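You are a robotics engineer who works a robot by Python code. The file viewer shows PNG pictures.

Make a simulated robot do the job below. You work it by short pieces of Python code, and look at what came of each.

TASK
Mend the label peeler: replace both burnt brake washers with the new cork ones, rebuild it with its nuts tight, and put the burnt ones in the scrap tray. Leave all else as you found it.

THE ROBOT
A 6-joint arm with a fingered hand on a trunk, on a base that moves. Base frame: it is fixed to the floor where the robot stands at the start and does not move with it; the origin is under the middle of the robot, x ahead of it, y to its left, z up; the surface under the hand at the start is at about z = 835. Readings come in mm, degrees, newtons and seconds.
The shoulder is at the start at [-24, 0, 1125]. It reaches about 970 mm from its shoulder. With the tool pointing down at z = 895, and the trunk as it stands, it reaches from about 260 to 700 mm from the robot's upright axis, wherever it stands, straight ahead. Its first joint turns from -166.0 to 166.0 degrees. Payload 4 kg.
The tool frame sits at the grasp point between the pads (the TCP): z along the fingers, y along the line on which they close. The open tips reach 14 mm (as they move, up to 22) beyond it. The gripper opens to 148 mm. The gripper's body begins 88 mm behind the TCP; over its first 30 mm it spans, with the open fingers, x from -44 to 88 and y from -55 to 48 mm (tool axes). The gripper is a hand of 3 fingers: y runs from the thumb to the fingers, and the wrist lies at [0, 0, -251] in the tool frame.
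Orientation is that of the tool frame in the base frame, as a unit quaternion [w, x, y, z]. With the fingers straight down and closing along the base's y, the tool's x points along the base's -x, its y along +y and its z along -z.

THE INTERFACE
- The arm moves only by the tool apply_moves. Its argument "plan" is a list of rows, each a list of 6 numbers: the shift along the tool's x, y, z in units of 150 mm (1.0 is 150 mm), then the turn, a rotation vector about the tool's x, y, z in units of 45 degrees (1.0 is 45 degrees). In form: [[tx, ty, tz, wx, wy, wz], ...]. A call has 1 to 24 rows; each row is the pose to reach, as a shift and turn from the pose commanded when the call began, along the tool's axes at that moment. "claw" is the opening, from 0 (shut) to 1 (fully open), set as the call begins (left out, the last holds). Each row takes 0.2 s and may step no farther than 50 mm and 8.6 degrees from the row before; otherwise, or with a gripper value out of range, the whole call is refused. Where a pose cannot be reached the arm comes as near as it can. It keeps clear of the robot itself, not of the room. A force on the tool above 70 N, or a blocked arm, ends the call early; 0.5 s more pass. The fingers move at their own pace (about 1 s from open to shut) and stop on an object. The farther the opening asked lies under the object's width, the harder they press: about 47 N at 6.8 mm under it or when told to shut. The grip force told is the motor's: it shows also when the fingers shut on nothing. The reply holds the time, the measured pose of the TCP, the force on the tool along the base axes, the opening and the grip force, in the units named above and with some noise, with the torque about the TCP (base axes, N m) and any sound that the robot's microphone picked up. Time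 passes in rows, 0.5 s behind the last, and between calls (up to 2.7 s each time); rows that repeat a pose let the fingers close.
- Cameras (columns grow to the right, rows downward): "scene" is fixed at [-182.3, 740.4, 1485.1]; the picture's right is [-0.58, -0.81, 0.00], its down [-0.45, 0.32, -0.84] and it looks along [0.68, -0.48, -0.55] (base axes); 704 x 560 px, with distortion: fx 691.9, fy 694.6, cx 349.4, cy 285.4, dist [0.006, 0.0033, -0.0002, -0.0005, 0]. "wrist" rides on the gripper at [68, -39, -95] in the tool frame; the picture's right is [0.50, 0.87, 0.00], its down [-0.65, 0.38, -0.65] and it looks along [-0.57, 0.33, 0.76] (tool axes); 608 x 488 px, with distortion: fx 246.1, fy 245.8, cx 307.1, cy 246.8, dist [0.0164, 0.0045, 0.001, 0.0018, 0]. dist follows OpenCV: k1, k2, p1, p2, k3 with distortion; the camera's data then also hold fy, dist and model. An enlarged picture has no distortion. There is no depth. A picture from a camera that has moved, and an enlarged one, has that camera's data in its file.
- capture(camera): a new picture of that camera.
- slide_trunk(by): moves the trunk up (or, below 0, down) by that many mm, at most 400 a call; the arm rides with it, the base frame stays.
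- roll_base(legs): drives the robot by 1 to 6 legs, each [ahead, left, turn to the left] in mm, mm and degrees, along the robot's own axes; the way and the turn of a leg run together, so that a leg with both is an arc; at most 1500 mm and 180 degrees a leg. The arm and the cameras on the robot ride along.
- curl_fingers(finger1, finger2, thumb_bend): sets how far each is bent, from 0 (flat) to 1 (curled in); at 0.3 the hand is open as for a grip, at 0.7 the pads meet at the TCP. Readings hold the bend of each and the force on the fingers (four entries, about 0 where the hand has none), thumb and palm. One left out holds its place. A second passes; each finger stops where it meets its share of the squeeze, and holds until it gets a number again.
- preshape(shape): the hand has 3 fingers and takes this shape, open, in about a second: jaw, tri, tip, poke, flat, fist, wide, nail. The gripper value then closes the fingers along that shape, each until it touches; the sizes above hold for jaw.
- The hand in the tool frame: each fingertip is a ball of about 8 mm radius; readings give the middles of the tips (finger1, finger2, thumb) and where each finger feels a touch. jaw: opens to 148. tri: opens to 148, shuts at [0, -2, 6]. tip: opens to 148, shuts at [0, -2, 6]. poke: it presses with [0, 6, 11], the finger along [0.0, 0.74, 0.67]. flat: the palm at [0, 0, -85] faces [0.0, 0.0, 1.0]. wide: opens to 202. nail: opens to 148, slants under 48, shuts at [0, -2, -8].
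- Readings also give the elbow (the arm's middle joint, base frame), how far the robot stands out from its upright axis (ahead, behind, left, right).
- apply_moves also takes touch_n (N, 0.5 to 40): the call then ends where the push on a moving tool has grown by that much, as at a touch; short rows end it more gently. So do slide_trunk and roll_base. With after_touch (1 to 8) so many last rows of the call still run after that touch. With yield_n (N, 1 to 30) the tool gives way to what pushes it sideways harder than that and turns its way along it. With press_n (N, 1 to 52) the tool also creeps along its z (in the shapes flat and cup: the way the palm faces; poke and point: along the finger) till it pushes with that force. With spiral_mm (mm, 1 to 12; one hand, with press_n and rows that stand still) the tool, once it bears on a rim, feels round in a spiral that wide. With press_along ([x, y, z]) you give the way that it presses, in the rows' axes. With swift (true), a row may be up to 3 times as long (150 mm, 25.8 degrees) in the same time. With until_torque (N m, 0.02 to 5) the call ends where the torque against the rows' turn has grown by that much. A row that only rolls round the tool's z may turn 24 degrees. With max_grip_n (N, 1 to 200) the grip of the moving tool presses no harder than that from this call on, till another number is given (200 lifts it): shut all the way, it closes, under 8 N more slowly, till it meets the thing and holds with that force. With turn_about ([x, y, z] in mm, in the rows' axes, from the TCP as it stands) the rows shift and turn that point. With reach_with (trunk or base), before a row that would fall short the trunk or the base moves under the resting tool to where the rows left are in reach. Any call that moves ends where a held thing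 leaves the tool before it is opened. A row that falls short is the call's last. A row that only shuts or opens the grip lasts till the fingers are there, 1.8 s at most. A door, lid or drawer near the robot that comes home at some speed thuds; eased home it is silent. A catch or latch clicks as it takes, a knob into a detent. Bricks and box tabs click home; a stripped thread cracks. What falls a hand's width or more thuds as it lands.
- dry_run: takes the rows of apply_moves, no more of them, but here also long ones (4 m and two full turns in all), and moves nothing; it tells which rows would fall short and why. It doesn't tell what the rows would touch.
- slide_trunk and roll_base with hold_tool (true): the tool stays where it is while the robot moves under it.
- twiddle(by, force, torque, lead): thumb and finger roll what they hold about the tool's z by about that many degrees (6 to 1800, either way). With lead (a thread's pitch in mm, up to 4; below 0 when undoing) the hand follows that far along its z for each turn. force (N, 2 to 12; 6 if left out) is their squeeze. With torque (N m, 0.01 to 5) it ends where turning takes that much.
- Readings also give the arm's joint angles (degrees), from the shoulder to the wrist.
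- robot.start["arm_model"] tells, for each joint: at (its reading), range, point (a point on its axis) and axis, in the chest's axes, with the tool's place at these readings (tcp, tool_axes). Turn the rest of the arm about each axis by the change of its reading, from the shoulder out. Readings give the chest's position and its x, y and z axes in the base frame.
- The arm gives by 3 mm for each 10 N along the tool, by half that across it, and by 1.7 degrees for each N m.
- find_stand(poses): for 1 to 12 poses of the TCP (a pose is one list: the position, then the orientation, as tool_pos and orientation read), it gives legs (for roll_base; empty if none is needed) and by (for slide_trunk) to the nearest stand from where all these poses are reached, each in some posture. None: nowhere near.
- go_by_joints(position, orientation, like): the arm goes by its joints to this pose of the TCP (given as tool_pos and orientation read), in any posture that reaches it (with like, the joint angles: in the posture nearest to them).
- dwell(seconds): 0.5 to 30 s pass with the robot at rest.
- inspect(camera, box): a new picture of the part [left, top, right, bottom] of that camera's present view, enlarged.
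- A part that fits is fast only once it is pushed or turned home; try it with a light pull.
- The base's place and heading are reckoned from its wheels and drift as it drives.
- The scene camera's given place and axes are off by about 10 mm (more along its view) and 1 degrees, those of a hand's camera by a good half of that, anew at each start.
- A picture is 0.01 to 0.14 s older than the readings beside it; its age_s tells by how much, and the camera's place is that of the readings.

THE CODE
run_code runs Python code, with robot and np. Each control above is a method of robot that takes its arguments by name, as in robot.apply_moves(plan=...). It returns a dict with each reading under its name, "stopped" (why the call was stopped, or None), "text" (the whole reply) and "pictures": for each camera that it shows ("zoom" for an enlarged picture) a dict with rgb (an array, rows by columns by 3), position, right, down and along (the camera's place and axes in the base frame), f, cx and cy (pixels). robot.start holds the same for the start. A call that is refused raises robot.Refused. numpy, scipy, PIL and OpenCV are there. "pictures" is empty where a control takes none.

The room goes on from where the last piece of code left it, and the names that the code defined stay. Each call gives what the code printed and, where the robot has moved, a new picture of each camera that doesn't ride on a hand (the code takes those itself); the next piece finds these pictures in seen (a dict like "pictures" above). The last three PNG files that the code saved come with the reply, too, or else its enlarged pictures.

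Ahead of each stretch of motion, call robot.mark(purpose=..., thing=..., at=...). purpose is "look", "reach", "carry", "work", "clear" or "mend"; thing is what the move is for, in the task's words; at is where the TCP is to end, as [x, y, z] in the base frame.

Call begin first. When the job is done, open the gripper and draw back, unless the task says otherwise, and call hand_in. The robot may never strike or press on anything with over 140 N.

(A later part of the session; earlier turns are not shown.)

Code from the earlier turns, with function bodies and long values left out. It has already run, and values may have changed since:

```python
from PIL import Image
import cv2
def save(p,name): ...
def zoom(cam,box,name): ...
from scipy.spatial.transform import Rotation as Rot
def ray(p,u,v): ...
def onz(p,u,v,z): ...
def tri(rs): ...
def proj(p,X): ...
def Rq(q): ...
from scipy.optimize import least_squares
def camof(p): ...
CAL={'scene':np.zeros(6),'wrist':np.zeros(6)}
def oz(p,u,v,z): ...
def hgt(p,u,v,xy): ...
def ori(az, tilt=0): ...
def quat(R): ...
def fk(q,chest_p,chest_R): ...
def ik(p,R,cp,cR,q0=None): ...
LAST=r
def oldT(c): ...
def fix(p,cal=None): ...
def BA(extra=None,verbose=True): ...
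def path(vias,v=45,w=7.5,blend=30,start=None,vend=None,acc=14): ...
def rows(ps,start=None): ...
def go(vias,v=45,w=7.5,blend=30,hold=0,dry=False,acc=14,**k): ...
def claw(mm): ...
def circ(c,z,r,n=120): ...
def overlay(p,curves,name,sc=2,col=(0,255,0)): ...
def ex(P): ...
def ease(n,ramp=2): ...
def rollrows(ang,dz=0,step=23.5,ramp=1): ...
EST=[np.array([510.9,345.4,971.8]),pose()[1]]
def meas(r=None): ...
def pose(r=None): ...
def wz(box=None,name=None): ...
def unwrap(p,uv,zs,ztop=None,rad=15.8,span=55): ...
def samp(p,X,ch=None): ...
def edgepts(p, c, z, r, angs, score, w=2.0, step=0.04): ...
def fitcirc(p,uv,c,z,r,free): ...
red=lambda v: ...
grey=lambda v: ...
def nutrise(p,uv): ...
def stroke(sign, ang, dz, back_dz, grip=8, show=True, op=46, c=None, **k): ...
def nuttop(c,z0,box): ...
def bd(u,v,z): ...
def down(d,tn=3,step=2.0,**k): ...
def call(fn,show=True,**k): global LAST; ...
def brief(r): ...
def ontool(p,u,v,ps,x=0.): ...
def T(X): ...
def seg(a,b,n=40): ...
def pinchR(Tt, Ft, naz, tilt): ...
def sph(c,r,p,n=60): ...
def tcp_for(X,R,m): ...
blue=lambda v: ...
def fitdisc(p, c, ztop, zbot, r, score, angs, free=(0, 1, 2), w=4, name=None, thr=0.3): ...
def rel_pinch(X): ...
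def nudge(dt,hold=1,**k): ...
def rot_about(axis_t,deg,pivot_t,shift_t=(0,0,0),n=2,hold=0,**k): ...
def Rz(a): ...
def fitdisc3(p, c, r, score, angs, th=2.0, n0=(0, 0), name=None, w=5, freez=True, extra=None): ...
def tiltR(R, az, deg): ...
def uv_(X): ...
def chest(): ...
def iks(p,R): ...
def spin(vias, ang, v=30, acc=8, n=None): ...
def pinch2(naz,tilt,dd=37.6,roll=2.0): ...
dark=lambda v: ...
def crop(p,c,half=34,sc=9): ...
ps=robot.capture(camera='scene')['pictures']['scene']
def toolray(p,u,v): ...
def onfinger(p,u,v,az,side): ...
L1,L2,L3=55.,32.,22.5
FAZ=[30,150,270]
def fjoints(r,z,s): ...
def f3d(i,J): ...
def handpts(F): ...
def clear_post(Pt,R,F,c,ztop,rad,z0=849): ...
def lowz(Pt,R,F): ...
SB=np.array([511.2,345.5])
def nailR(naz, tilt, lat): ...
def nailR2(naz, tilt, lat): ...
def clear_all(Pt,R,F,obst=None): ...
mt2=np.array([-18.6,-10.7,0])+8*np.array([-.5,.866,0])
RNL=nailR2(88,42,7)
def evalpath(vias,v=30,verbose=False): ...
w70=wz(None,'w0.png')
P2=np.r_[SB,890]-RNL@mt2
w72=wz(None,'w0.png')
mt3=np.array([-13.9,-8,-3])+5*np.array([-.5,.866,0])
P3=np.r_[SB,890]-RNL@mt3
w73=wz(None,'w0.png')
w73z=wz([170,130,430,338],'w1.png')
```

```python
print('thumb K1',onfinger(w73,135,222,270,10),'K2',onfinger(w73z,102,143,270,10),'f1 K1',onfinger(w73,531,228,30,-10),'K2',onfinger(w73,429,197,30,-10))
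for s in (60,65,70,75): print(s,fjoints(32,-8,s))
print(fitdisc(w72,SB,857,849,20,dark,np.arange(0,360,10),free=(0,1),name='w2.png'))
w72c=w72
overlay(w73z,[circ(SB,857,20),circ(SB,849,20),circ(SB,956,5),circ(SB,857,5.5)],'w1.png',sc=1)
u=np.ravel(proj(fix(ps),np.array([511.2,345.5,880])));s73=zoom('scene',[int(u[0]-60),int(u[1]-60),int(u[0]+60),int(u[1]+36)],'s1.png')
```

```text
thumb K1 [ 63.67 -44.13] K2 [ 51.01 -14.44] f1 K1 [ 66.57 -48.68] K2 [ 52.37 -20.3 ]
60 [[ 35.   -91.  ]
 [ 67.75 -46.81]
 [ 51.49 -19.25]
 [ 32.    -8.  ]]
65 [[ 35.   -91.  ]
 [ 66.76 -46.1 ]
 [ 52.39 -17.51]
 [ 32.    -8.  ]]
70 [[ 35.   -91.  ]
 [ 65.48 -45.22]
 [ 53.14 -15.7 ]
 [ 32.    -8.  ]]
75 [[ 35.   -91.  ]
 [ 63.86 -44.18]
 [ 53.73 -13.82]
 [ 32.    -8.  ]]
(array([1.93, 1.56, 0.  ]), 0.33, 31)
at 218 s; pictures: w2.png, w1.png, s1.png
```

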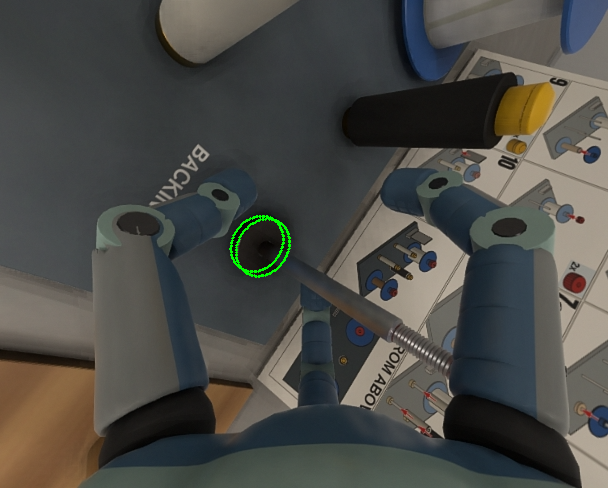

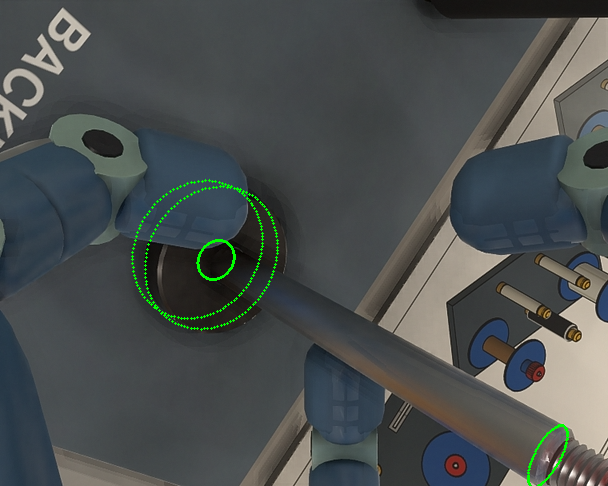

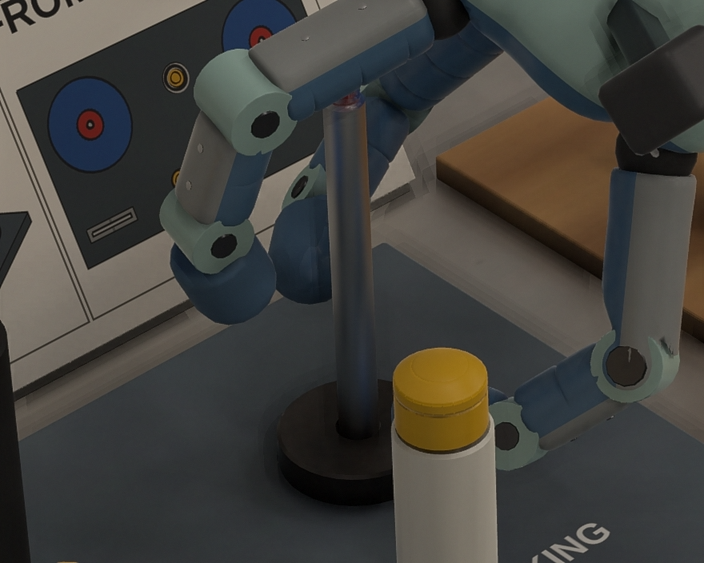

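```python
def nailcfg(gap,G1=68):
    f=np.clip((G1-gap)/(G1-48),0,1);return (8+gap/2,6-14*f,10+55*f)
def nailpts(i,f,a=10,b=7,hw=5.5):
    r,z,s=f;s=np.radians(s);az=np.radians(FAZ[i]);er=np.array([np.cos(az),np.sin(az),0]);et=np.array([-np.sin(az),np.cos(az),0]);ez=np.array([0,0,1.])
    T=er*r+ez*z;ax=-er*np.sin(s)+ez*np.cos(s);do=er*np.cos(s)+ez*np.sin(s)
    return T,T-L3*ax,[T+a*ax+b*do+k*hw*et for k in (-1,1)]
def report(Pt,R,F,c=SB,zp=849,idx=(1,2)):
    for i in idx:
        T,K2,N=nailpts(i,F[i]);W=lambda X:Pt+R@X;N=sorted([W(n) for n in N],key=lambda x:x[2])
        rr=lambda X:np.hypot(*(X[:2]-c));an=lambda X:np.degrees(np.arctan2(*(X[:2]-c)[::-1]))
        print('  f%d tip h %.1f r %.1f | K2 h %.1f | nail low h %.1f r %.1f az %.0f | other h %.1f r %.1f'%(i+1,W(T)[2]-zp,rr(W(T)),W(K2)[2]-zp,N[0][2]-zp,rr(N[0]),an(N[0]),N[1][2]-zp,rr(N[1])))
    print('  ',clear_post(Pt,R,F,c,976.3,4.5))
def solve_pinch(R,F,c=SB,zp=849,k2r=9):
    C=[];low=[]
    for i in (1,2):
        T,K2,N=nailpts(i,F[i]);N=sorted([R@n for n in N],key=lambda x:x[2]);C.append(N[0]);low+=[N[0][2],(R@T)[2]-8,(R@K2)[2]-k2r]
    m=(C[0]+C[1])/2;return np.r_[c-m[:2],zp-min(low)],np.hypot(*(C[0]-C[1])[:2])
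for tilt,lat in ((39,7),(39,8.5),(37,7.5)):
    R=nailR2(88,tilt,lat)
    for g2,gt in ((53,44),(55,41),(57,38)):
        F=[nailcfg(gt),nailcfg(g2),nailcfg(gt)];Pt,S=solve_pinch(R,F);print(tilt,lat,g2,gt,Pt,'span %.1f'%S);report(Pt,R,F)
```

```text
39 7 53 44 [506.63 356.97 865.55] span 42.5
  f2 tip h 12.9 r 26.1 | K2 h 20.1 | nail low h 1.2 r 21.3 az -2 | other h 7.9 r 27.0
  f3 tip h 10.2 r 30.8 | K2 h 9.0 | nail low h 1.9 r 21.3 az 178 | other h 7.2 r 28.4
   {'f1': 0.7, 'f2': 13.1, 'f3': 17.8, 'palm': 4.9, 'cam': 62.8}
39 7 55 41 [504.96 356.62 866.04] span 43.4
  f2 tip h 12.1 r 25.4 | K2 h 20.9 | nail low h 0.0 r 21.7 az -2 | other h 6.6 r 27.4
  f3 tip h 11.3 r 31.2 | K2 h 10.1 | nail low h 3.1 r 21.7 az 178 | other h 8.3 r 28.9
   {'f1': 2.3, 'f2': 12.4, 'f3': 18.2, 'palm': 5.8, 'cam': 64.5}
39 7 57 38 [503.29 356.32 867.69] span 44.2
  f2 tip h 12.5 r 24.8 | K2 h 22.7 | nail low h 0.0 r 22.1 az -3 | other h 6.6 r 27.8
  f3 tip h 13.6 r 31.6 | K2 h 12.4 | nail low h 5.3 r 22.1 az 177 | other h 10.6 r 29.3
   {'f1': 4.0, 'f2': 11.8, 'f3': 18.6, 'palm': 6.7, 'cam': 66.2}
39 8.5 53 44 [506.24 356.98 866.67] span 42.5
  f2 tip h 14.8 r 25.8 | K2 h 22.4 | nail low h 3.1 r 21.3 az -2 | other h 9.8 r 26.9
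  f3 tip h 10.6 r 31.1 | K2 h 9.0 | nail low h 2.6 r 21.3 az 178 | other h 7.8 r 28.5
   {'f1': 3.3, 'f2': 12.8, 'f3': 18.1, 'palm': 5.8, 'cam': 65.5}
39 8.5 55 41 [504.55 356.64 866.02] span 43.4
  f2 tip h 12.9 r 25.1 | K2 h 22.0 | nail low h 0.7 r 21.7 az -2 | other h 7.5 r 27.3
  f3 tip h 10.6 r 31.5 | K2 h 9.0 | nail low h 2.6 r 21.7 az 178 | other h 7.8 r 29.0
   {'f1': 5.0, 'f2': 12.1, 'f3': 18.5, 'palm': 6.6, 'cam': 67.2}
39 8.5 57 38 [502.87 356.33 866.89] span 44.3
  f2 tip h 12.5 r 24.5 | K2 h 23.0 | nail low h 0.0 r 22.2 az -3 | other h 6.7 r 27.6
  f3 tip h 12.2 r 31.9 | K2 h 10.5 | nail low h 4.2 r 22.2 az 177 | other h 9.3 r 29.5
   {'f1': 6.6, 'f2': 11.5, 'f3': 18.9, 'palm': 7.4, 'cam': 69.0}
37 7.5 53 44 [506.57 357.5  864.87] span 42.5
  f2 tip h 13.0 r 25.9 | K2 h 20.9 | nail low h 1.2 r 21.3 az -2 | other h 7.6 r 27.0
  f3 tip h 9.9 r 30.9 | K2 h 9.0 | nail low h 1.5 r 21.3 az 178 | other h 6.5 r 28.5
   {'f1': 1.7, 'f2': 12.9, 'f3': 17.9, 'palm': 1.5, 'cam': 62.9}
37 7.5 55 41 [504.89 357.19 865.4 ] span 43.4
  f2 tip h 12.3 r 25.3 | K2 h 21.7 | nail low h 0.0 r 21.7 az -3 | other h 6.4 r 27.4
  f3 tip h 11.0 r 31.3 | K2 h 10.1 | nail low h 2.7 r 21.7 az 177 | other h 7.6 r 29.0
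   {'f1': 3.2, 'f2': 12.3, 'f3': 18.3, 'palm': 2.4, 'cam': 64.6}
37 7.5 57 38 [503.22 356.91 867.03] span 44.3
  f2 tip h 12.6 r 24.6 | K2 h 23.5 | nail low h 0.0 r 22.1 az -3 | other h 6.4 r 27.8
  f3 tip h 13.3 r 31.7 | K2 h 12.4 | nail low h 4.9 r 22.1 az 177 | other h 9.9 r 29.5
   {'f1': 4.8, 'f2': 11.6, 'f3': 18.7, 'palm': 3.1, 'cam': 66.3}
at 218 s; pictures: none, as the robot has not moved
```

```python
print(CAL['wrist'] if 'wrist' in CAL else CAL)
def tipcirc(p,r=8,L=None):
    L=L or LAST;P_,R_=meas(L);f=fix(p);out=[]
    for t in L['fingertips']:
        X=P_+R_@np.array(t);v=X-f['position'];v/=np.linalg.norm(v);a=np.cross(v,[0,0,1]);a/=np.linalg.norm(a);b=np.cross(v,a)
        out.append(np.array([X+r*(a*np.cos(k)+b*np.sin(k)) for k in np.linspace(0,6.28,40)]));out.append(X[None])
    return out
pz=robot.inspect(camera='wrist',box=[180,150,460,374])['pictures']['zoom']
c2=SB+[1.9,1.6]
overlay(pz,tipcirc(pz)+[circ(c2,857,20),circ(c2,956,5),circ(c2,857,5),circ(c2,976.3,4)],'w1.png',sc=2)
pz=robot.inspect(camera='scene',box=[int(u[0]-50),int(u[1]-55),int(u[0]+60),int(u[1]+33)])['pictures']['zoom']
overlay(pz,tipcirc(pz)+[circ(SB,857,20),circ(SB,956,5)],'s1.png',sc=2)
```

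```text
[ 0.25 -0.81 -0.36 -3.59  1.57 -4.54]
at 218 s; pictures: w1.png, s1.png
```

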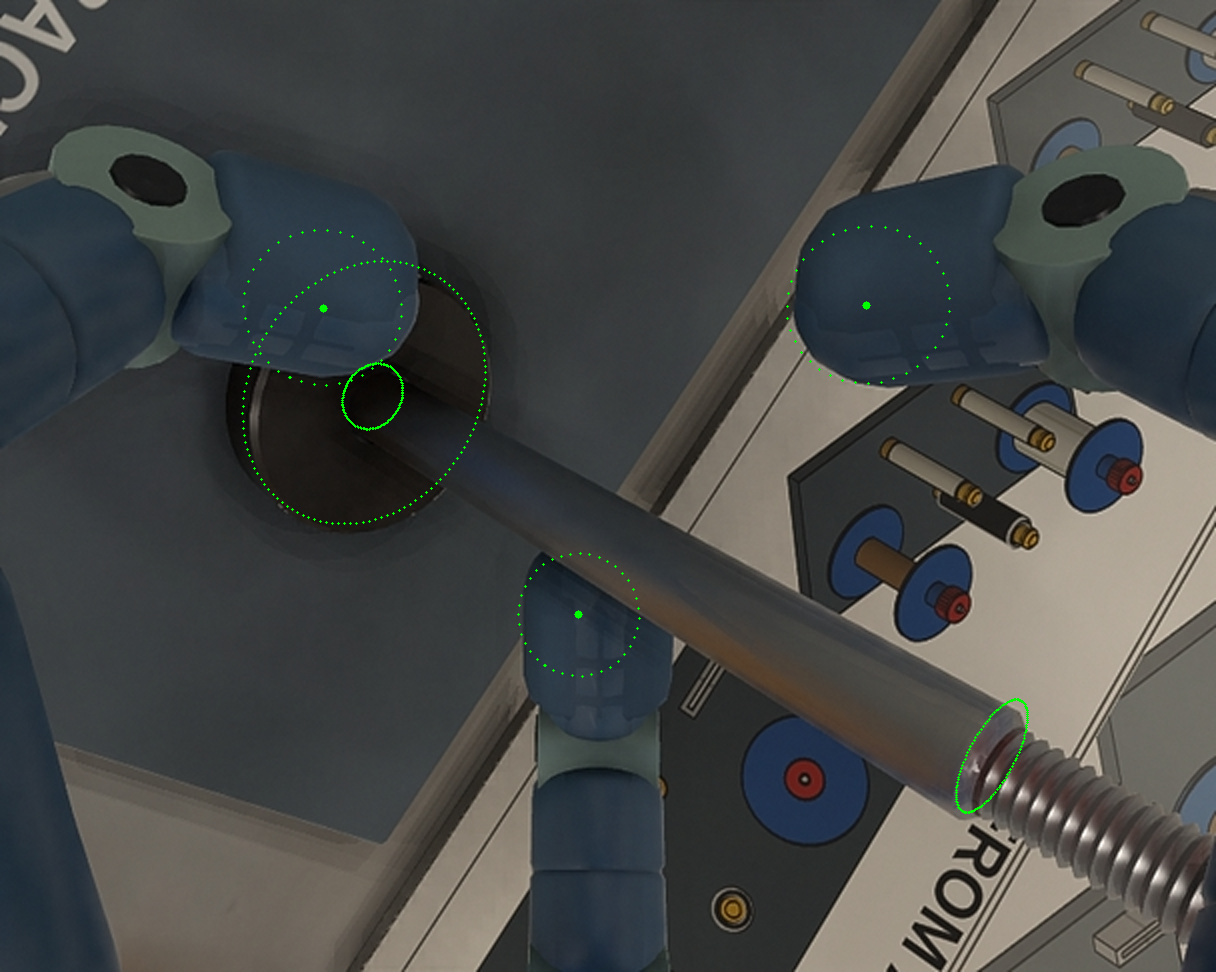

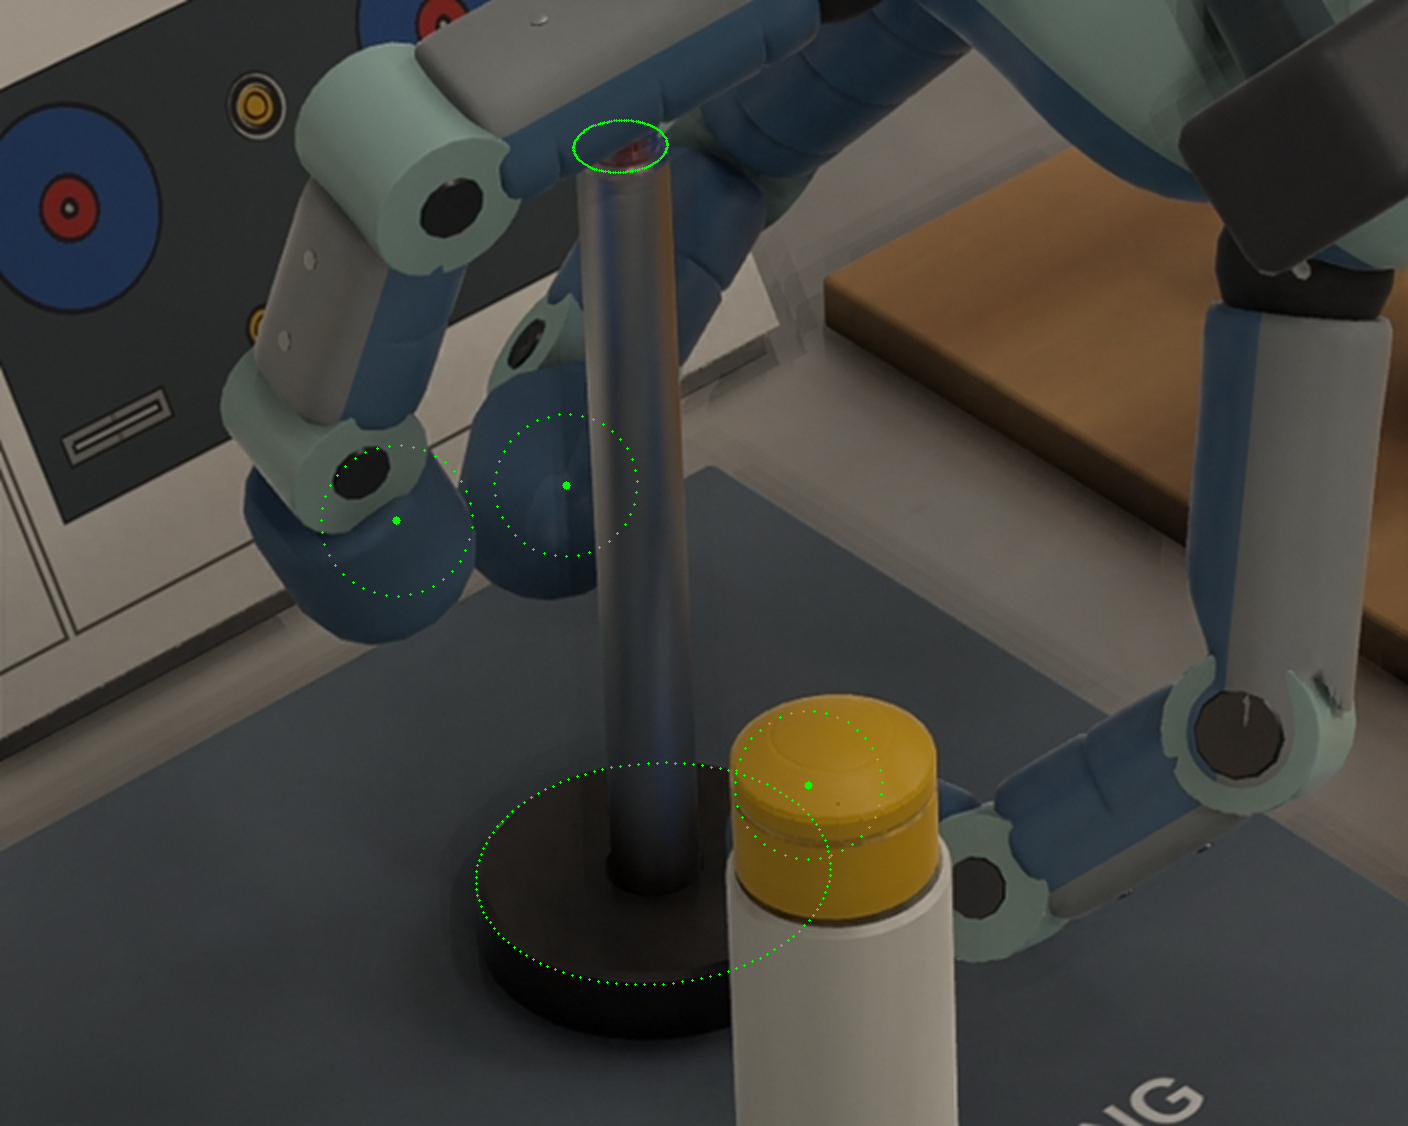

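```python
def capc(p,u,v,rad=16):
    im=p['rgb'].astype(float);g=im[...,1];H,W_=g.shape
    from scipy.ndimage import label,center_of_mass,binary_fill_holes
    s=6;u0,v0=int(u-rad),int(v-rad);sub=cv2.resize(g[v0:v0+2*rad,u0:u0+2*rad],None,fx=s,fy=s,interpolation=cv2.INTER_CUBIC)
    c=sub[int((v-v0)*s)-6:int((v-v0)*s)+6,int((u-u0)*s)-6:int((u-u0)*s)+6];lo=np.median(c)
    m=sub<lo+22;lb,_=label(m);k=lb==np.bincount(lb[int((v-v0)*s)-12:int((v-v0)*s)+12,int((u-u0)*s)-12:int((u-u0)*s)+12].ravel()+0)[1:].argmax()+1
    k=binary_fill_holes(k);cy,cx=center_of_mass(k);return np.array([u0+(cx+.5)/s-.5,v0+(cy+.5)/s-.5]),k.sum()/s/s
obs={'w70':(w70,[(122,224),(138,158),(536,226),(511,159)]),'w72':(w72,[(139,224),(220,195),(508,228),(438,183)]),'w73':(w73,[(135,222),(213,191),(531,228),(429,197)])}
CAP={}
for k,(p_,uv) in obs.items():
    CAP[k]=[capc(p_,*x,rad=30 if i%2==0 else 15) for i,x in enumerate(uv)];print(k,CAP[k])
im=np.hstack([cv2.resize(p_['rgb'][270:420,280:360],None,fx=5,fy=5,interpolation=cv2.INTER_CUBIC) for p_,_ in obs.values()]);Image.fromarray(im).save('w2.png')
```

```text
w70 [(array([126.45, 226.05]), np.float64(1074.361111111111)), (array([137.65, 158.71]), np.float64(204.9722222222222)), (array([535.6 , 226.94]), np.float64(624.6111111111111)), (array([510.8 , 159.04]), np.float64(229.4722222222222))]
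w72 [(array([142.2 , 226.69]), np.float64(992.4166666666666)), (array([219.8 , 194.56]), np.float64(137.52777777777777)), (array([508.47, 227.07]), np.float64(523.3055555555555)), (array([437.6 , 182.76]), np.float64(149.94444444444443))]
w73 [(array([138.16, 225.91]), np.float64(1008.9166666666666)), (array([213.5 , 191.11]), np.float64(138.97222222222223)), (array([529.52, 227.12]), np.float64(598.6388888888889)), (array([428.76, 195.59]), np.float64(162.22222222222223))]
at 218 s; pictures: w2.png
```

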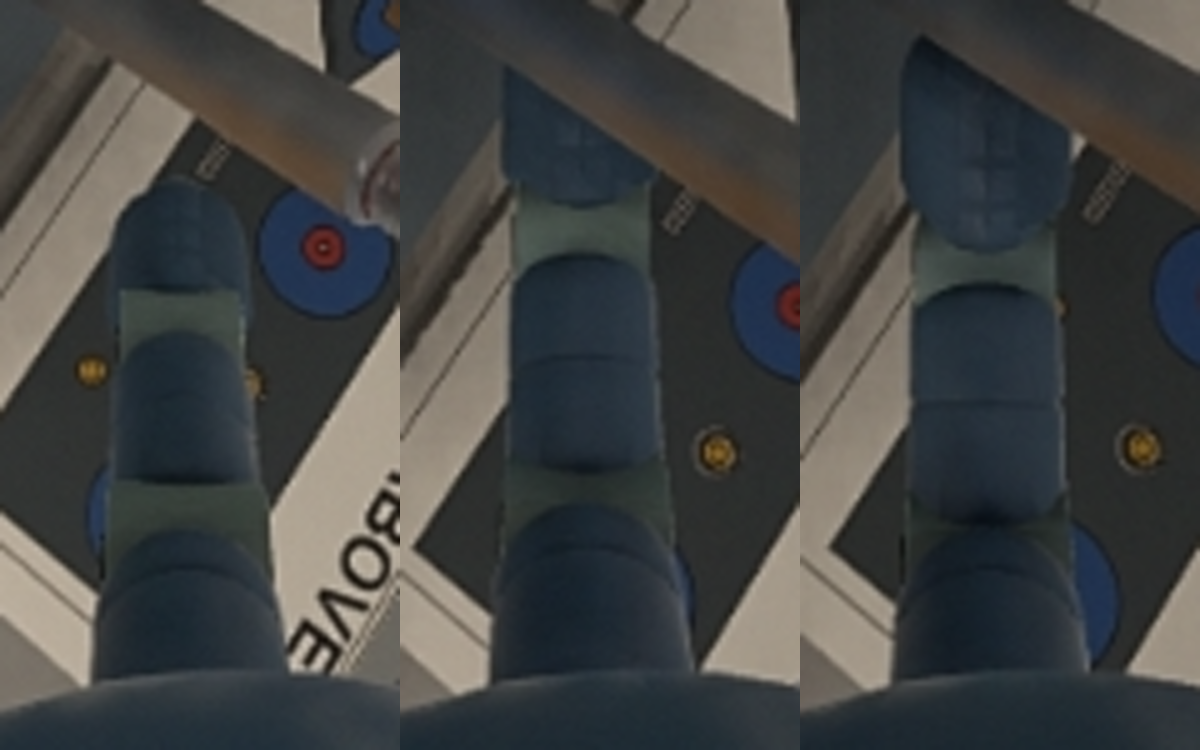

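```python
pzt=robot.inspect(camera='wrist',box=[85,182,185,262])['pictures']['zoom'];save(pzt,'w1.png')
pn=robot.capture(camera='wrist')['pictures']['wrist'];P_,R_=meas()
CT=R_.T@(np.array(pn['position'])-P_);MT=R_.T@np.stack([pn['right'],pn['down'],pn['along']],1);print(CT,MT)
U,_,Vt=np.linalg.svd(np.array([[.5,.866,0],[-.653,.377,-.655],[-.567,.328,.755]]).T);MT0=U@Vt;print(MT0)
def toolcam(c,p=pn):
    q=dict(p);M2=MT0@Rot.from_rotvec(np.radians(c[:3])).as_matrix();q['position']=np.array([68,-39,-95.])+MT0@c[3:];q['right'],q['down'],q['along']=M2.T;q['fixed']=True;return q
def fp(az,r,z,side):
    a=np.radians(az);return np.array([r*np.cos(a)-side*np.sin(a),r*np.sin(a)+side*np.cos(a),z])
man={'w70':(122,224),'w72':(139,224),'w73':(135.3,222.3)}
cl={'w70':[(82,0,315.6),(84,-32,316.2),(55,-68,317.4)],'w72':[(45,0,315.4),(56,-30,316.6),(50,-68,317.8)],'w73':[(32,-8,316.9),(59,-32,317.1),(50,-68,317.7)]}
c0=np.array(CAL['wrist'],float)
def resid(x):
    c=x[:6];s1,s2=x[6:8];q=toolcam(c);out=list((c-c0)/[.4,.6,.6,3,1.5,1.5])+[(s1-11)/2,(s2-10)/2]
    for j,k in enumerate(obs):
        a=x[8+4*j:12+4*j];o=[man[k],CAP[k][1][0],CAP[k][2][0],CAP[k][3][0]]
        X=np.array([fp(270,a[0],a[1],s1),fp(270,a[2],a[3],s2),fp(30,a[0],a[1],-s1),fp(30,a[2],a[3],-s2)])
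        out+=list(((proj(q,X)-np.array(o))/1.5).ravel())
        for r_,z_,uu in cl[k]: out.append((proj(q,fp(150,r_,z_,0)[None])[0,0]-uu)/.6)
    return np.array(out)
x0=np.r_[c0,11,10,75,-50,85,-16,62,-44,48,-16,66,-46,52,-17]
s_=least_squares(resid,x0);print(s_.x);print(resid(s_.x))
```

```text
[ 68.04 -37.11 -95.13] [[ 0.5  -0.66 -0.57]
 [ 0.87  0.38  0.33]
 [ 0.   -0.65  0.76]]
[[ 0.5  -0.65 -0.57]
 [ 0.87  0.38  0.33]
 [-0.   -0.66  0.76]]
[  0.19  -1.02  -0.5   -3.62   1.8   -4.52  10.22  11.51  67.01 -47.42  77.08 -18.73  63.31 -44.83  53.21 -16.26  65.61 -46.17  51.89 -18.49]
[-0.15 -0.35 -0.23 -0.01  0.15  0.02 -0.39  0.76  0.48  0.05  1.48  0.05  0.41 -0.07  1.28 -0.12 -0.29 -0.69  0.48  2.92  0.12 -4.43 -4.09  2.53
 -0.28 -4.01  4.25  1.62 -0.04  0.21 -2.63  0.82  0.9   1.21 -2.26 -0.65  0.82 -1.24  0.07 -0.97  0.38]
at 218 s; pictures: w1.png
```

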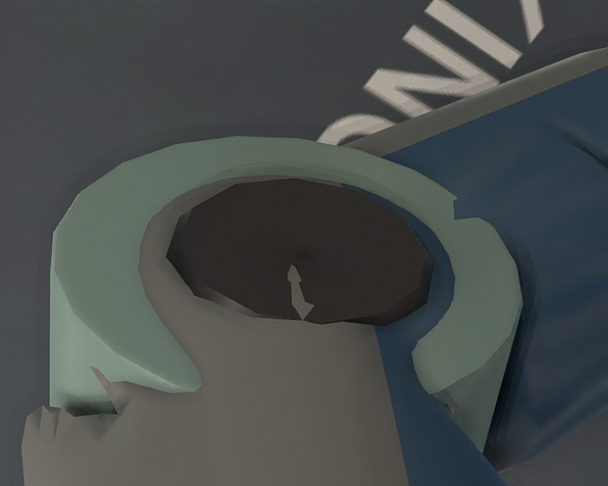

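```python
def avgpose(n=12,upd=True):
    Ps=[];Rs=[]
    for i in range(n):
        p=robot.inspect(camera='wrist',box=[300,240,310,248])['pictures']['zoom'] if False else robot.capture(camera='wrist')['pictures']['wrist']
        M=np.stack([p['right'],p['down'],p['along']],1).astype(float);U,_,Vt=np.linalg.svd(M);R=U@Vt@MTN.T
        Rs.append(R);Ps.append(np.array(p['position'])-R@CTN)
    return np.array(Ps),Rs
MTN=MT0;CTN=np.array([68,-39,-95.])
Ps,Rs=avgpose(8);print(Ps);print([Rot.from_matrix(R@meas()[1].T).as_rotvec(degrees=True) for R in Rs]);print(meas()[0],pose()[0])
W0_=robot.start['pictures']['wrist'];print({k:v for k,v in W0_.items() if k!='rgb'})
for nm,p_ in (('w70',w70),('w72',w72),('w73',w73)): print(nm,p_['position'],p_.get('age_s'))
```

```text
[[508.24 360.67 897.86]
 [508.24 360.67 897.86]
 [508.24 360.67 897.86]
 [508.24 360.67 897.86]
 [508.24 360.67 897.86]
 [508.24 360.67 897.86]
 [508.24 360.67 897.86]
 [508.24 360.67 897.86]]
[array([ 0.02,  0.13, -0.03]), array([ 0.02,  0.13, -0.03]), array([ 0.02,  0.13, -0.03]), array([ 0.02,  0.13, -0.03]), array([ 0.02,  0.13, -0.03]), array([ 0.02,  0.13, -0.03]), array([ 0.02,  0.13, -0.03]), array([ 0.02,  0.13, -0.03])]
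[506.9 360.1 897.1] [506.53 359.96 897.32]
{'position': array([ 407.1,  116.7, 1262.4]), 'right': array([-0.5 ,  0.87, -0.  ]), 'down': array([0.65, 0.38, 0.65]), 'along': array([ 0.57,  0.33, -0.76]), 'f': 246.1, 'cx': 307.1, 'cy': 246.8, 'fy': 245.8, 'dist': array([0.02, 0.  , 0.  , 0.  , 0.  ]), 'model': 'radial', 'age_s': 0.12}
w70 [ 421.15  330.88 1007.8 ] 0.116
w72 [421.8  331.59 990.57] 0.133
w73 [428.03 329.06 986.42] 0.134
at 218 s; pictures: none, as the robot has not moved
```

```python
SBc=np.array([511.6,346.4])
def distal(i,f):
    # visible end link: axis offset 3.9 mm to the back of the tip point
    r,z,s=f;s=np.radians(s-10);az=np.radians(FAZ[i]);er=np.array([np.cos(az),np.sin(az),0]);et=np.array([-np.sin(az),np.cos(az),0]);ez=np.array([0,0,1.])
    T=er*r+ez*z;ax=-er*np.sin(s)+ez*np.cos(s);do=er*np.cos(s)+ez*np.sin(s);E=T+3.9*do
    return T,E,E-22.2*ax,ax,do,et
def rep2(Pt,R,F,c=SBc,zp=849):
    for i in (1,2):
        T,E,K,ax,do,et=distal(i,F[i]);W=lambda X:Pt+R@X;rr=lambda X:np.hypot(*(W(X)[:2]-c));h=lambda X:W(X)[2]-zp
        an=lambda X:np.degrees(np.arctan2(*(W(X)[:2]-c)[::-1]))
        print('  f%d T h %.1f r %.1f az %.0f| E h %.1f r %.1f | K2 h %.1f | axis down %.0f'%(i+1,h(T),rr(T),an(T),h(E),rr(E),h(K),np.degrees(np.arcsin(-(R@ax)[2]))))
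    print('  ',clear_post(Pt,R,F,c,976.3,4.2))
def vpose(R,F,rt,c=SBc,zp=849,hE=10):
    # both tip points rt from the washer's axis, on the near side
    T=[R@distal(i,F[i])[0] for i in (1,2)];E=[R@distal(i,F[i])[1] for i in (1,2)]
    m=(T[0]+T[1])/2;d=(T[0]-T[1])[:2];hs=np.linalg.norm(d)/2;d/=2*hs;n=np.array([-d[1],d[0]])
    if n@(R@[.866,.5,0])[:2]<0: n=-n
    off=np.sqrt(max(rt**2-hs**2,0));return np.r_[c-n*off-m[:2],zp+hE-min(E[0][2],E[1][2])]
for gap,tilt,lat in ((48,40,8),(44,36,8),(40,33,8),(40,33,10),(34,30,8),(28,27,8)):
    R=nailR2(88,tilt,lat);F=[nailcfg(gap)]*3
    for rt in (35,29):
        Pt=vpose(R,F,rt);print(gap,tilt,lat,rt,Pt);rep2(Pt,R,F)
```

```text
48 40 8 35 [510.87 342.1  870.38]
  f2 T h 21.1 r 35.0 az -40| E h 18.3 r 36.2 | K2 h 24.3 | axis down 16
  f3 T h 13.4 r 35.0 az -144| E h 10.0 r 35.5 | K2 h 11.7 | axis down 4
   {'f1': -2.6, 'f2': 22.3, 'f3': 22.3, 'palm': 21.6, 'cam': 66.2}
48 40 8 29 [511.3  354.44 870.38]
  f2 T h 21.1 r 29.0 az -21| E h 18.3 r 30.9 | K2 h 24.3 | axis down 16
  f3 T h 13.4 r 29.0 az -163| E h 10.0 r 30.1 | K2 h 11.7 | axis down 4
   {'f1': -2.2, 'f2': 16.3, 'f3': 16.3, 'palm': 9.5, 'cam': 61.7}
44 36 8 35 [511.03 339.52 868.42]
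  f2 T h 20.7 r 35.0 az -45| E h 17.8 r 36.2 | K2 h 24.9 | axis down 19
  f3 T h 13.5 r 35.0 az -139| E h 10.0 r 35.5 | K2 h 12.7 | axis down 7
   {'f1': -2.7, 'f2': 22.3, 'f3': 22.3, 'palm': 17.5, 'cam': 64.4}
44 36 8 29 [511.39 349.86 868.42]
  f2 T h 20.7 r 29.0 az -29| E h 17.8 r 30.7 | K2 h 24.9 | axis down 19
  f3 T h 13.5 r 29.0 az -155| E h 10.0 r 29.9 | K2 h 12.7 | axis down 7
   {'f1': -2.4, 'f2': 16.3, 'f3': 16.3, 'palm': 7.4, 'cam': 61.0}
40 33 8 35 [511.15 337.04 866.81]
  f2 T h 20.3 r 35.0 az -49| E h 17.3 r 36.1 | K2 h 25.2 | axis down 21
  f3 T h 13.5 r 35.0 az -135| E h 10.0 r 35.5 | K2 h 13.5 | axis down 9
   {'f1': -2.9, 'f2': 22.3, 'f3': 22.3, 'palm': 14.8, 'cam': 63.3}
40 33 8 29 [511.47 346.24 866.81]
  f2 T h 20.3 r 29.0 az -36| E h 17.3 r 30.6 | K2 h 25.2 | axis down 21
  f3 T h 13.5 r 29.0 az -148| E h 10.0 r 29.8 | K2 h 13.5 | axis down 9
   {'f1': -2.5, 'f2': 16.3, 'f3': 16.3, 'palm': 5.9, 'cam': 60.5}
40 33 10 35 [511.11 336.92 867.69]
  f2 T h 22.0 r 35.0 az -49| E h 19.1 r 36.2 | K2 h 27.5 | axis down 22
  f3 T h 13.6 r 35.0 az -135| E h 10.0 r 35.4 | K2 h 12.9 | axis down 8
   {'f1': -2.3, 'f2': 22.3, 'f3': 22.3, 'palm': 15.7, 'cam': 66.4}
40 33 10 29 [511.43 346.05 867.69]
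  f2 T h 22.0 r 29.0 az -37| E h 19.1 r 30.7 | K2 h 27.5 | axis down 22
  f3 T h 13.6 r 29.0 az -147| E h 10.0 r 29.7 | K2 h 12.9 | axis down 8
   {'f1': 0.4, 'f2': 16.3, 'f3': 16.3, 'palm': 6.8, 'cam': 63.7}
34 30 8 35 [511.25 333.56 864.9 ]
  f2 T h 19.6 r 35.0 az -54| E h 16.6 r 36.0 | K2 h 25.2 | axis down 23
  f3 T h 13.6 r 35.0 az -130| E h 10.0 r 35.4 | K2 h 14.2 | axis down 11
   {'f1': -7.2, 'f2': 22.3, 'f3': 22.3, 'palm': 13.1, 'cam': 62.5}
34 30 8 29 [511.53 341.7  864.9 ]
  f2 T h 19.6 r 29.0 az -44| E h 16.6 r 30.4 | K2 h 25.2 | axis down 23
  f3 T h 13.6 r 29.0 az -140| E h 10.0 r 29.7 | K2 h 14.2 | axis down 11
   {'f1': -2.9, 'f2': 16.3, 'f3': 16.3, 'palm': 5.3, 'cam': 60.2}
28 27 8 35 [511.34 330.35 863.13]
  f2 T h 18.9 r 35.0 az -59| E h 15.8 r 36.0 | K2 h 25.2 | axis down 25
  f3 T h 13.6 r 35.0 az -125| E h 10.0 r 35.4 | K2 h 15.0 | axis down 13
   {'f1': -8.5, 'f2': 22.3, 'f3': 22.3, 'palm': 11.1, 'cam': 61.6}
28 27 8 29 [511.6  337.8  863.13]
  f2 T h 18.9 r 29.0 az -51| E h 15.8 r 30.3 | K2 h 25.2 | axis down 25
  f3 T h 13.6 r 29.0 az -133| E h 10.0 r 29.6 | K2 h 15.0 | axis down 13
   {'f1': -5.0, 'f2': 16.3, 'f3': 16.3, 'palm': 4.0, 'cam': 59.7}
at 218 s; pictures: none, as the robot has not moved
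```

```python
def leanR(taz,T,waz):
    # world up lies T degrees off the tool's -z, towards tool azimuth taz; that side faces world azimuth waz
    a=np.radians(taz);er=np.array([np.cos(a),np.sin(a),0]);t=np.radians(T);ez=np.array([0,0,1.])
    up=er*np.sin(t)-ez*np.cos(t);hn=er*np.cos(t)+ez*np.sin(t);b=np.radians(waz);Hn=np.array([np.cos(b),np.sin(b),0])
    return np.stack([Hn,ez,np.cross(Hn,ez)],1)@np.stack([hn,up,np.cross(hn,up)],1).T
def thumbpose(R,F,rt,hE,c=SBc,zp=849,dang=0):
    T,E,K,ax,do,et=distal(2,F[2]);a=(R@ax)[:2];a/=np.linalg.norm(a);a=(Rz(dang)@np.r_[a,0])[:2]
    return np.r_[c-a*rt-(R@T)[:2],zp+hE-(R@E)[2]],a
P_,R_=pose();upt=R_.T@[0,0,1];print(np.degrees(np.arctan2(upt[1],upt[0])),np.degrees(np.arccos(-upt[2])),np.degrees(np.arctan2(R_[1,2],R_[0,2])))
F44=[nailcfg(44)]*3
for taz,T in ((57,33),(60,32),(65,32)):
    RT=leanR(taz,T,88-(taz-30)*.85)
    for rt in (37,27):
        Pt,a=thumbpose(RT,F44,rt,10);print(taz,T,rt,Pt,a,np.degrees(Rot.from_matrix(RT@R_.T).magnitude()),clear_all(Pt,RT,F44));rep2(Pt,RT,F44)
```

```text
40.24203283178271 42.52376223149927 80.32032399218953
57 33 37 [508.15 339.61 869.69] [0.78 0.62] 14.065590996846575 [21.2, 120.3, 54.4, 54.6]
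  f2 T h 26.5 r 32.5 az -49| E h 23.8 r 34.0 | K2 h 34.0 | axis down 27
  f3 T h 13.7 r 37.0 az -142| E h 10.0 r 37.4 | K2 h 12.4 | axis down 6
   {'f1': 4.7, 'f2': 19.8, 'f3': 24.3, 'palm': 11.9, 'cam': 73.7}
57 33 27 [515.99 345.82 869.69] [0.78 0.62] 14.065590996846575 [17.1, 115.7, 47.9, 56.1]
  f2 T h 26.5 r 34.5 az -32| E h 23.8 r 36.5 | K2 h 34.0 | axis down 27
  f3 T h 13.7 r 27.0 az -142| E h 10.0 r 27.4 | K2 h 12.4 | axis down 6
   {'f1': 2.8, 'f2': 21.8, 'f3': 14.3, 'palm': 3.0, 'cam': 64.9}
60 32 37 [507.94 339.92 869.72] [0.79 0.62] 15.947844756477469 [18.2, 117.4, 52.2, 57.9]
  f2 T h 27.5 r 32.0 az -49| E h 24.8 r 33.5 | K2 h 35.6 | axis down 29
  f3 T h 13.7 r 37.0 az -142| E h 10.0 r 37.4 | K2 h 12.5 | axis down 6
   {'f1': 5.7, 'f2': 19.3, 'f3': 24.3, 'palm': 9.8, 'cam': 74.9}
60 32 27 [515.81 346.09 869.72] [0.79 0.62] 15.947844756477469 [14.0, 112.7, 45.6, 59.3]
  f2 T h 27.5 r 34.0 az -32| E h 24.8 r 36.1 | K2 h 35.6 | axis down 29
  f3 T h 13.7 r 27.0 az -142| E h 10.0 r 27.4 | K2 h 12.5 | axis down 6
   {'f1': 4.8, 'f2': 21.3, 'f3': 14.3, 'palm': 0.9, 'cam': 66.2}
65 32 37 [507.55 340.21 870.41] [0.79 0.61] 18.275831112428865 [15.6, 114.2, 50.8, 61.8]
  f2 T h 29.6 r 31.2 az -49| E h 27.0 r 32.8 | K2 h 38.6 | axis down 32
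  f3 T h 13.8 r 37.0 az -142| E h 10.0 r 37.4 | K2 h 12.1 | axis down 5
   {'f1': 7.0, 'f2': 18.5, 'f3': 24.3, 'palm': 9.8, 'cam': 78.2}
65 32 27 [515.44 346.35 870.41] [0.79 0.61] 18.275831112428865 [10.9, 109.8, 43.9, 63.1]
  f2 T h 29.6 r 33.2 az -32| E h 27.0 r 35.5 | K2 h 38.6 | axis down 32
  f3 T h 13.8 r 27.0 az -142| E h 10.0 r 27.4 | K2 h 12.1 | axis down 5
   {'f1': 9.0, 'f2': 20.5, 'f3': 14.3, 'palm': 0.6, 'cam': 69.6}
at 218 s; pictures: none, as the robot has not moved
```

```python
RT=leanR(55,35,68);F51=[nailcfg(51)]*3
Pt,aT=thumbpose(RT,F51,27,10);rep2(Pt,RT,F51)
Pt,aT=thumbpose(RT,F51,38,18);rep2(Pt,RT,F51)
ps_=path([(Pt,RT)],10,5,30,acc=6)
print([min(clear_post(p_,Rk,F51,SBc,976.3,4.2).values()) for p_,Rk in ps_])
robot.mark(purpose='reach',thing='burnt brake washer of the backing reel',at=[float(x) for x in Pt-[0,0,8]])
r=go([(Pt,RT)],v=10,w=5,acc=6,hold=1,claw=claw(51))
w74=wz([170,130,430,338],'w1.png');s74=zoom('scene',[int(u[0]-50),int(u[1]-45),int(u[0]+60),int(u[1]+43)],'s1.png')
```

```text
f2 T h 27.6 r 41.3 az -28| E h 25.2 r 43.8 | K2 h 36.8 | axis down 32
  f3 T h 13.6 r 27.0 az -137| E h 10.0 r 27.8 | K2 h 14.9 | axis down 13
   {'f1': -1.2, 'f2': 28.6, 'f3': 14.3, 'palm': 6.6, 'cam': 62.2}
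  f2 T h 35.6 r 39.0 az -43| E h 33.2 r 41.0 | K2 h 44.8 | axis down 32
  f3 T h 21.6 r 38.0 az -137| E h 18.0 r 38.8 | K2 h 22.9 | axis down 13
   {'f1': 4.5, 'f2': 26.3, 'f3': 25.3, 'palm': 16.5, 'cam': 72.0}
[2.7, 4.1, 5.2, 4.5]
t 219.6 pos [509.8 337.2 884. ] az 27.2 z [ 211.  534. -818.] F [-0.6, -0.6, -0.1] T [0.0, -0.01, -0.02] gap 50.4 grip 0.1 stop 
   tips [[29.1, 16.5, -6.5], [-28.7, 16.1, -6.3], [0.3, -33.4, -6.1]] bend [0.59, 0.59, 0.44] ff [0.1, 0.0, 0.1, 0.0, 0.0, 0.0] q [15.5, 36.3, 0.0, 107.0, 65.8, 40.0, -95.8]
   est [510.21 337.27 883.25] innov [-1.35 -0.24  2.51]
at 220 s; pictures: scene, w1.png, s1.png
```

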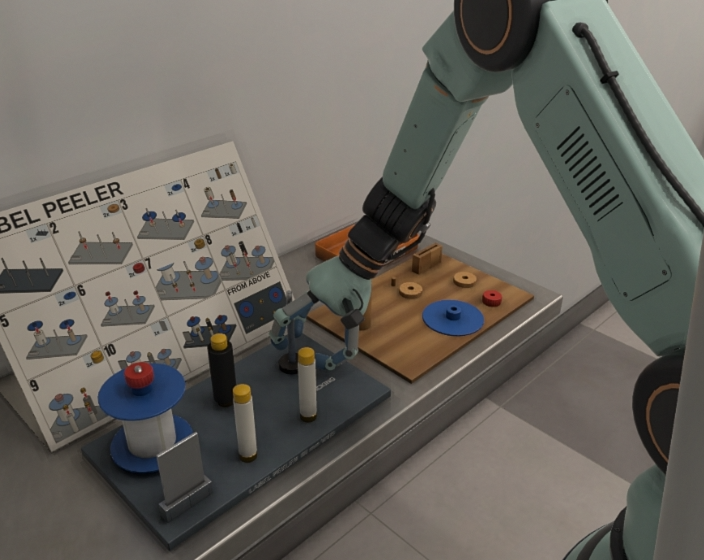

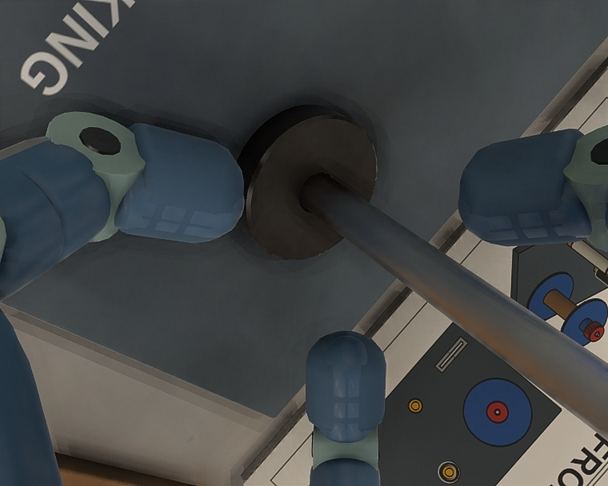

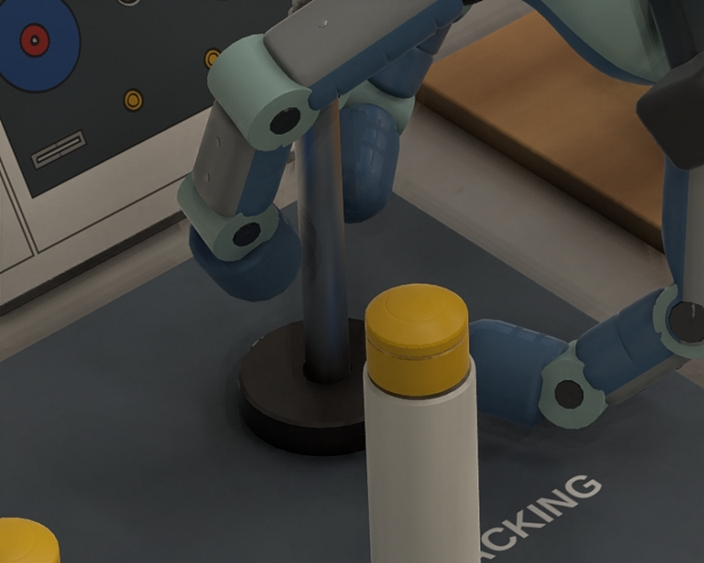

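```python
r=down(14,1.6,1.4)
print(r['text'])
w75=wz([170,130,430,338],'w1.png');s75=zoom('scene',[int(u[0]-30),int(u[1]-15),int(u[0]+60),int(u[1]+57)],'s1.png')
P_,R_=meas();T_=np.array(r['fingertips'][2]);print('thumb tip',P_+R_@T_)
```

```text
t 221.9 pos [510.3 337.7 872.5] az 27.0 z [ 214.  533. -818.] F [0.0, -0.2, -0.1] T [0.0, 0.02, 0.01] gap 51.3 grip 0.1 stop stopped in row 9: the force on the tool changed by as much as was asked; the commanded pos
   tips [[29.1, 16.5, -6.5], [-28.7, 16.1, -6.3], [0.6, -34.2, -5.9]] bend [0.59, 0.59, 0.48] ff [0.1, 0.0, 0.0, 0.0, 0.1, 0.0] q [15.4, 37.6, 0.0, 106.7, 66.9, 39.5, -97.1]
   est [510.3 337.7 872.5] innov None
clock: 221.9
tool_pos: [510.3, 337.7, 872.5]
orientation: [-0.036, 0.458, 0.836, 0.299]
contact_force: [0.0, -0.2, -0.1]
torque: [0.0, 0.02, 0.01]
finger_gap: 51.3
finger_force: 0.1
shape: nail
bend: [0.59, 0.59, 0.48]
finger forces: [0.1, 0.0, 0.0, 0.0, 0.1, 0.0]
fingertips: [[29.1, 16.5, -6.5], [-28.7, 16.1, -6.3], [0.6, -34.2, -5.9]]
joint angles: [15.4, 37.6, 0.0, 106.7, 66.9, 39.5, -97.1]
elbow: [262.8, 238.6, 1365.8]
joints allow a turn about the tool's z of: [270.0, -70.0]
trunk travel left (down, up): [-275.0, 42.0]
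robot x, y, heading: [-1.7, 267.1, 8.3]
stands out: [577.0, 278.0, 331.0, 260.0]
chest position: [-56.7, 259.5, 1128.6]
chest axes: [[0.9806, 0.145, -0.1322], [-0.1463, 0.9892, 0.0], [0.1308, 0.0193, 0.9912]]
stopped in row 9: the force on the tool changed by as much as was asked; the commanded pose now lies on the row's line, as far along as the tool got
thumb tip [481.75 321.28 861.55]
at 222 s; pictures: scene, w1.png, s1.png
```

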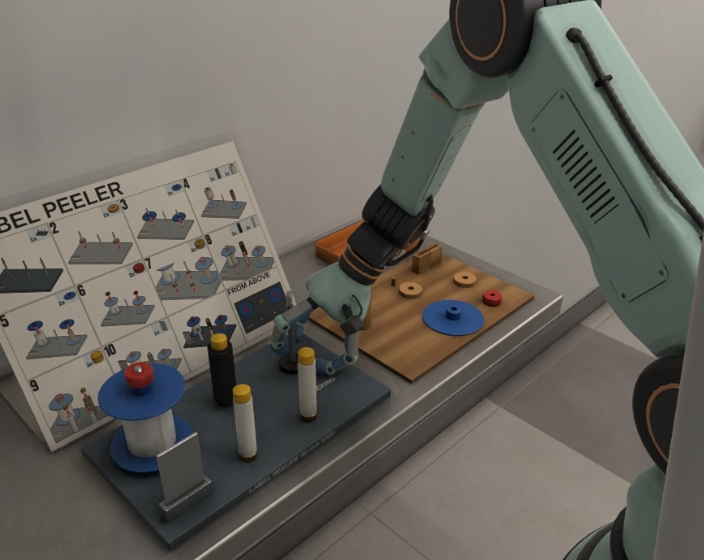

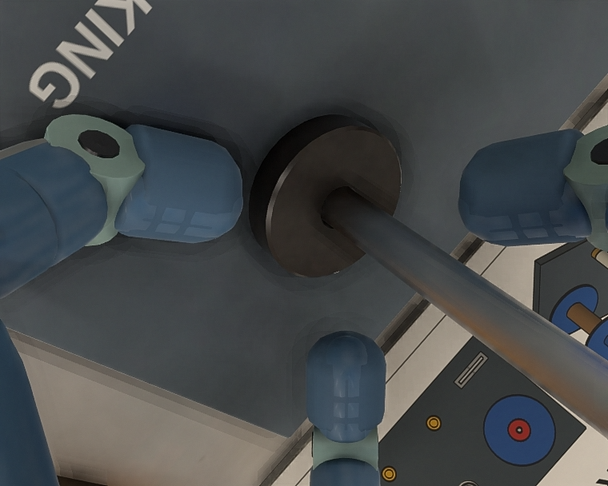

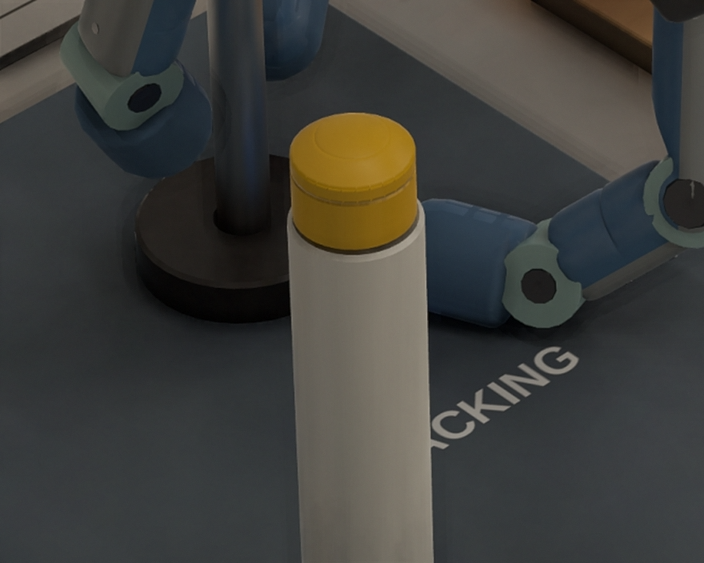

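```python
def liveF(r=None):
    r=r or LAST;out=[]
    for t in r['fingertips']:
        rr=np.hypot(t[0],t[1]);out.append((rr,t[2],10+55*np.clip((6-t[2])/14,0,1)))
    return out
P_,R_=pose();Fl=liveF()
print(fitdisc(w75,SB,857,849,20,dark,np.arange(0,360,10),free=(0,1)),fitdisc(w75,SB,857,849,20,dark,np.arange(0,360,10),free=(0,1,2)))
for dang in (0,5,10,-5,-10):
    Pt,a=thumbpose(R_,Fl,26,9,dang=dang);print(dang,Pt,clear_post(Pt,R_,Fl,SBc,976.3,4.2))
```

```text
(array([2.04, 0.94, 0.  ]), 0.06, 29) (array([1.93, 0.9 , 0.15]), 0.04, 29)
0 [520.61 345.74 872.73] {'f1': -2.8, 'f2': 28.8, 'f3': 13.3, 'palm': 5.7, 'cam': 60.3}
5 [522.21 344.13 872.73] {'f1': -4.7, 'f2': 31.0, 'f3': 13.3, 'palm': 6.7, 'cam': 59.2}
10 [523.94 342.67 872.73] {'f1': -6.6, 'f2': 33.2, 'f3': 13.3, 'palm': 7.8, 'cam': 57.9}
-5 [519.15 347.48 872.73] {'f1': -1.1, 'f2': 26.7, 'f3': 13.3, 'palm': 4.2, 'cam': 61.4}
-10 [517.86 349.34 872.73] {'f1': 0.2, 'f2': 24.8, 'f3': 13.3, 'palm': 2.9, 'cam': 62.3}
at 222 s; pictures: none, as the robot has not moved
```

```python
def wz(box=None,name=None):
    p=robot.inspect(camera='wrist',box=box)['pictures']['zoom'] if box else robot.capture(camera='wrist')['pictures']['wrist']
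    p['raw']=np.array(p['position']);p['position']=EST[0]+EST[1]@CTN
    if name: save(p,name)
    return p
WBOX=[170,130,430,338]
w75=wz(WBOX);o=fitdisc(w75,SB,857,849,20,dark,np.arange(0,360,10),free=(0,1,2));print(o,w75['raw']-w75['position'])
cW=SB+o[0][:2];hE0=(P_+R_@distal(2,Fl[2])[1])[2]-849;print(cW,hE0)
RT=leanR(61,35,63)
Pt,aT=thumbpose(RT,Fl,29.5,hE0,c=cW,dang=-3);rep2(Pt,RT,Fl,c=cW);print(Pt-P_)
dn=[float(x) for x in R_.T@[0,0,-1.]]
robot.mark(purpose='reach',thing='burnt brake washer of the backing reel',at=[float(x) for x in Pt])
r=go([(Pt,RT)],v=2.2,w=2,acc=2,hold=2,press_n=1.5,press_along=dn)
w76=wz(WBOX,'w1.png');o=fitdisc(w76,SB,857,849,20,dark,np.arange(0,360,10),free=(0,1,2));print(o);P_,R_=pose();rep2(P_,R_,liveF(),c=SB+o[0][:2],zp=849+o[0][2])
```

```text
(array([1.08, 1.64, 0.13]), 0.03, 27) [ 0.92 -0.73 -0.07]
[512.28 347.14] 8.772956880033576
  f2 T h 30.3 r 37.5 az -30| E h 27.9 r 40.0 | K2 h 40.2 | axis down 34
  f3 T h 12.4 r 29.5 az -141| E h 8.8 r 30.3 | K2 h 13.1 | axis down 11
   {'f1': 6.8, 'f2': 24.8, 'f3': 16.8, 'palm': 6.9, 'cam': 69.3}
[6.46 8.24 1.27]
t 223.5 pos [517.6 345.4 873.5] az 28.9 z [ 260.  508. -821.] F [-0.5, -0.6, 0.9] T [-0.03, -0.02, 0.04] gap 51.3 grip 0.1 stop 
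   tips [[29.1, 16.5, -6.5], [-28.7, 16.1, -6.3], [0.6, -34.2, -5.9]] bend [0.59, 0.59, 0.48] ff [0.1, 0.0, 0.0, 0.1, 0.6, 0.0] q [13.7, 36.7, 0.0, 108.1, 71.2, 35.8, -101.7]
   >> mean force: [-0.79, -0.55, 2.69]
   >> touch: [-, -, [-1.8, -58.4, -7.8]]
   est [517.6 345.4 873.5] innov None
(array([1.96, 1.1 , 0.36]), 0.13, 24)
  f2 T h 29.6 r 37.5 az -30| E h 27.3 r 40.0 | K2 h 39.6 | axis down 34
  f3 T h 11.9 r 29.6 az -141| E h 8.2 r 30.4 | K2 h 12.6 | axis down 11
   {'f1': 6.8, 'f2': 24.8, 'f3': 16.9, 'palm': 6.6, 'cam': 69.2}
at 224 s; pictures: scene, w1.png
```

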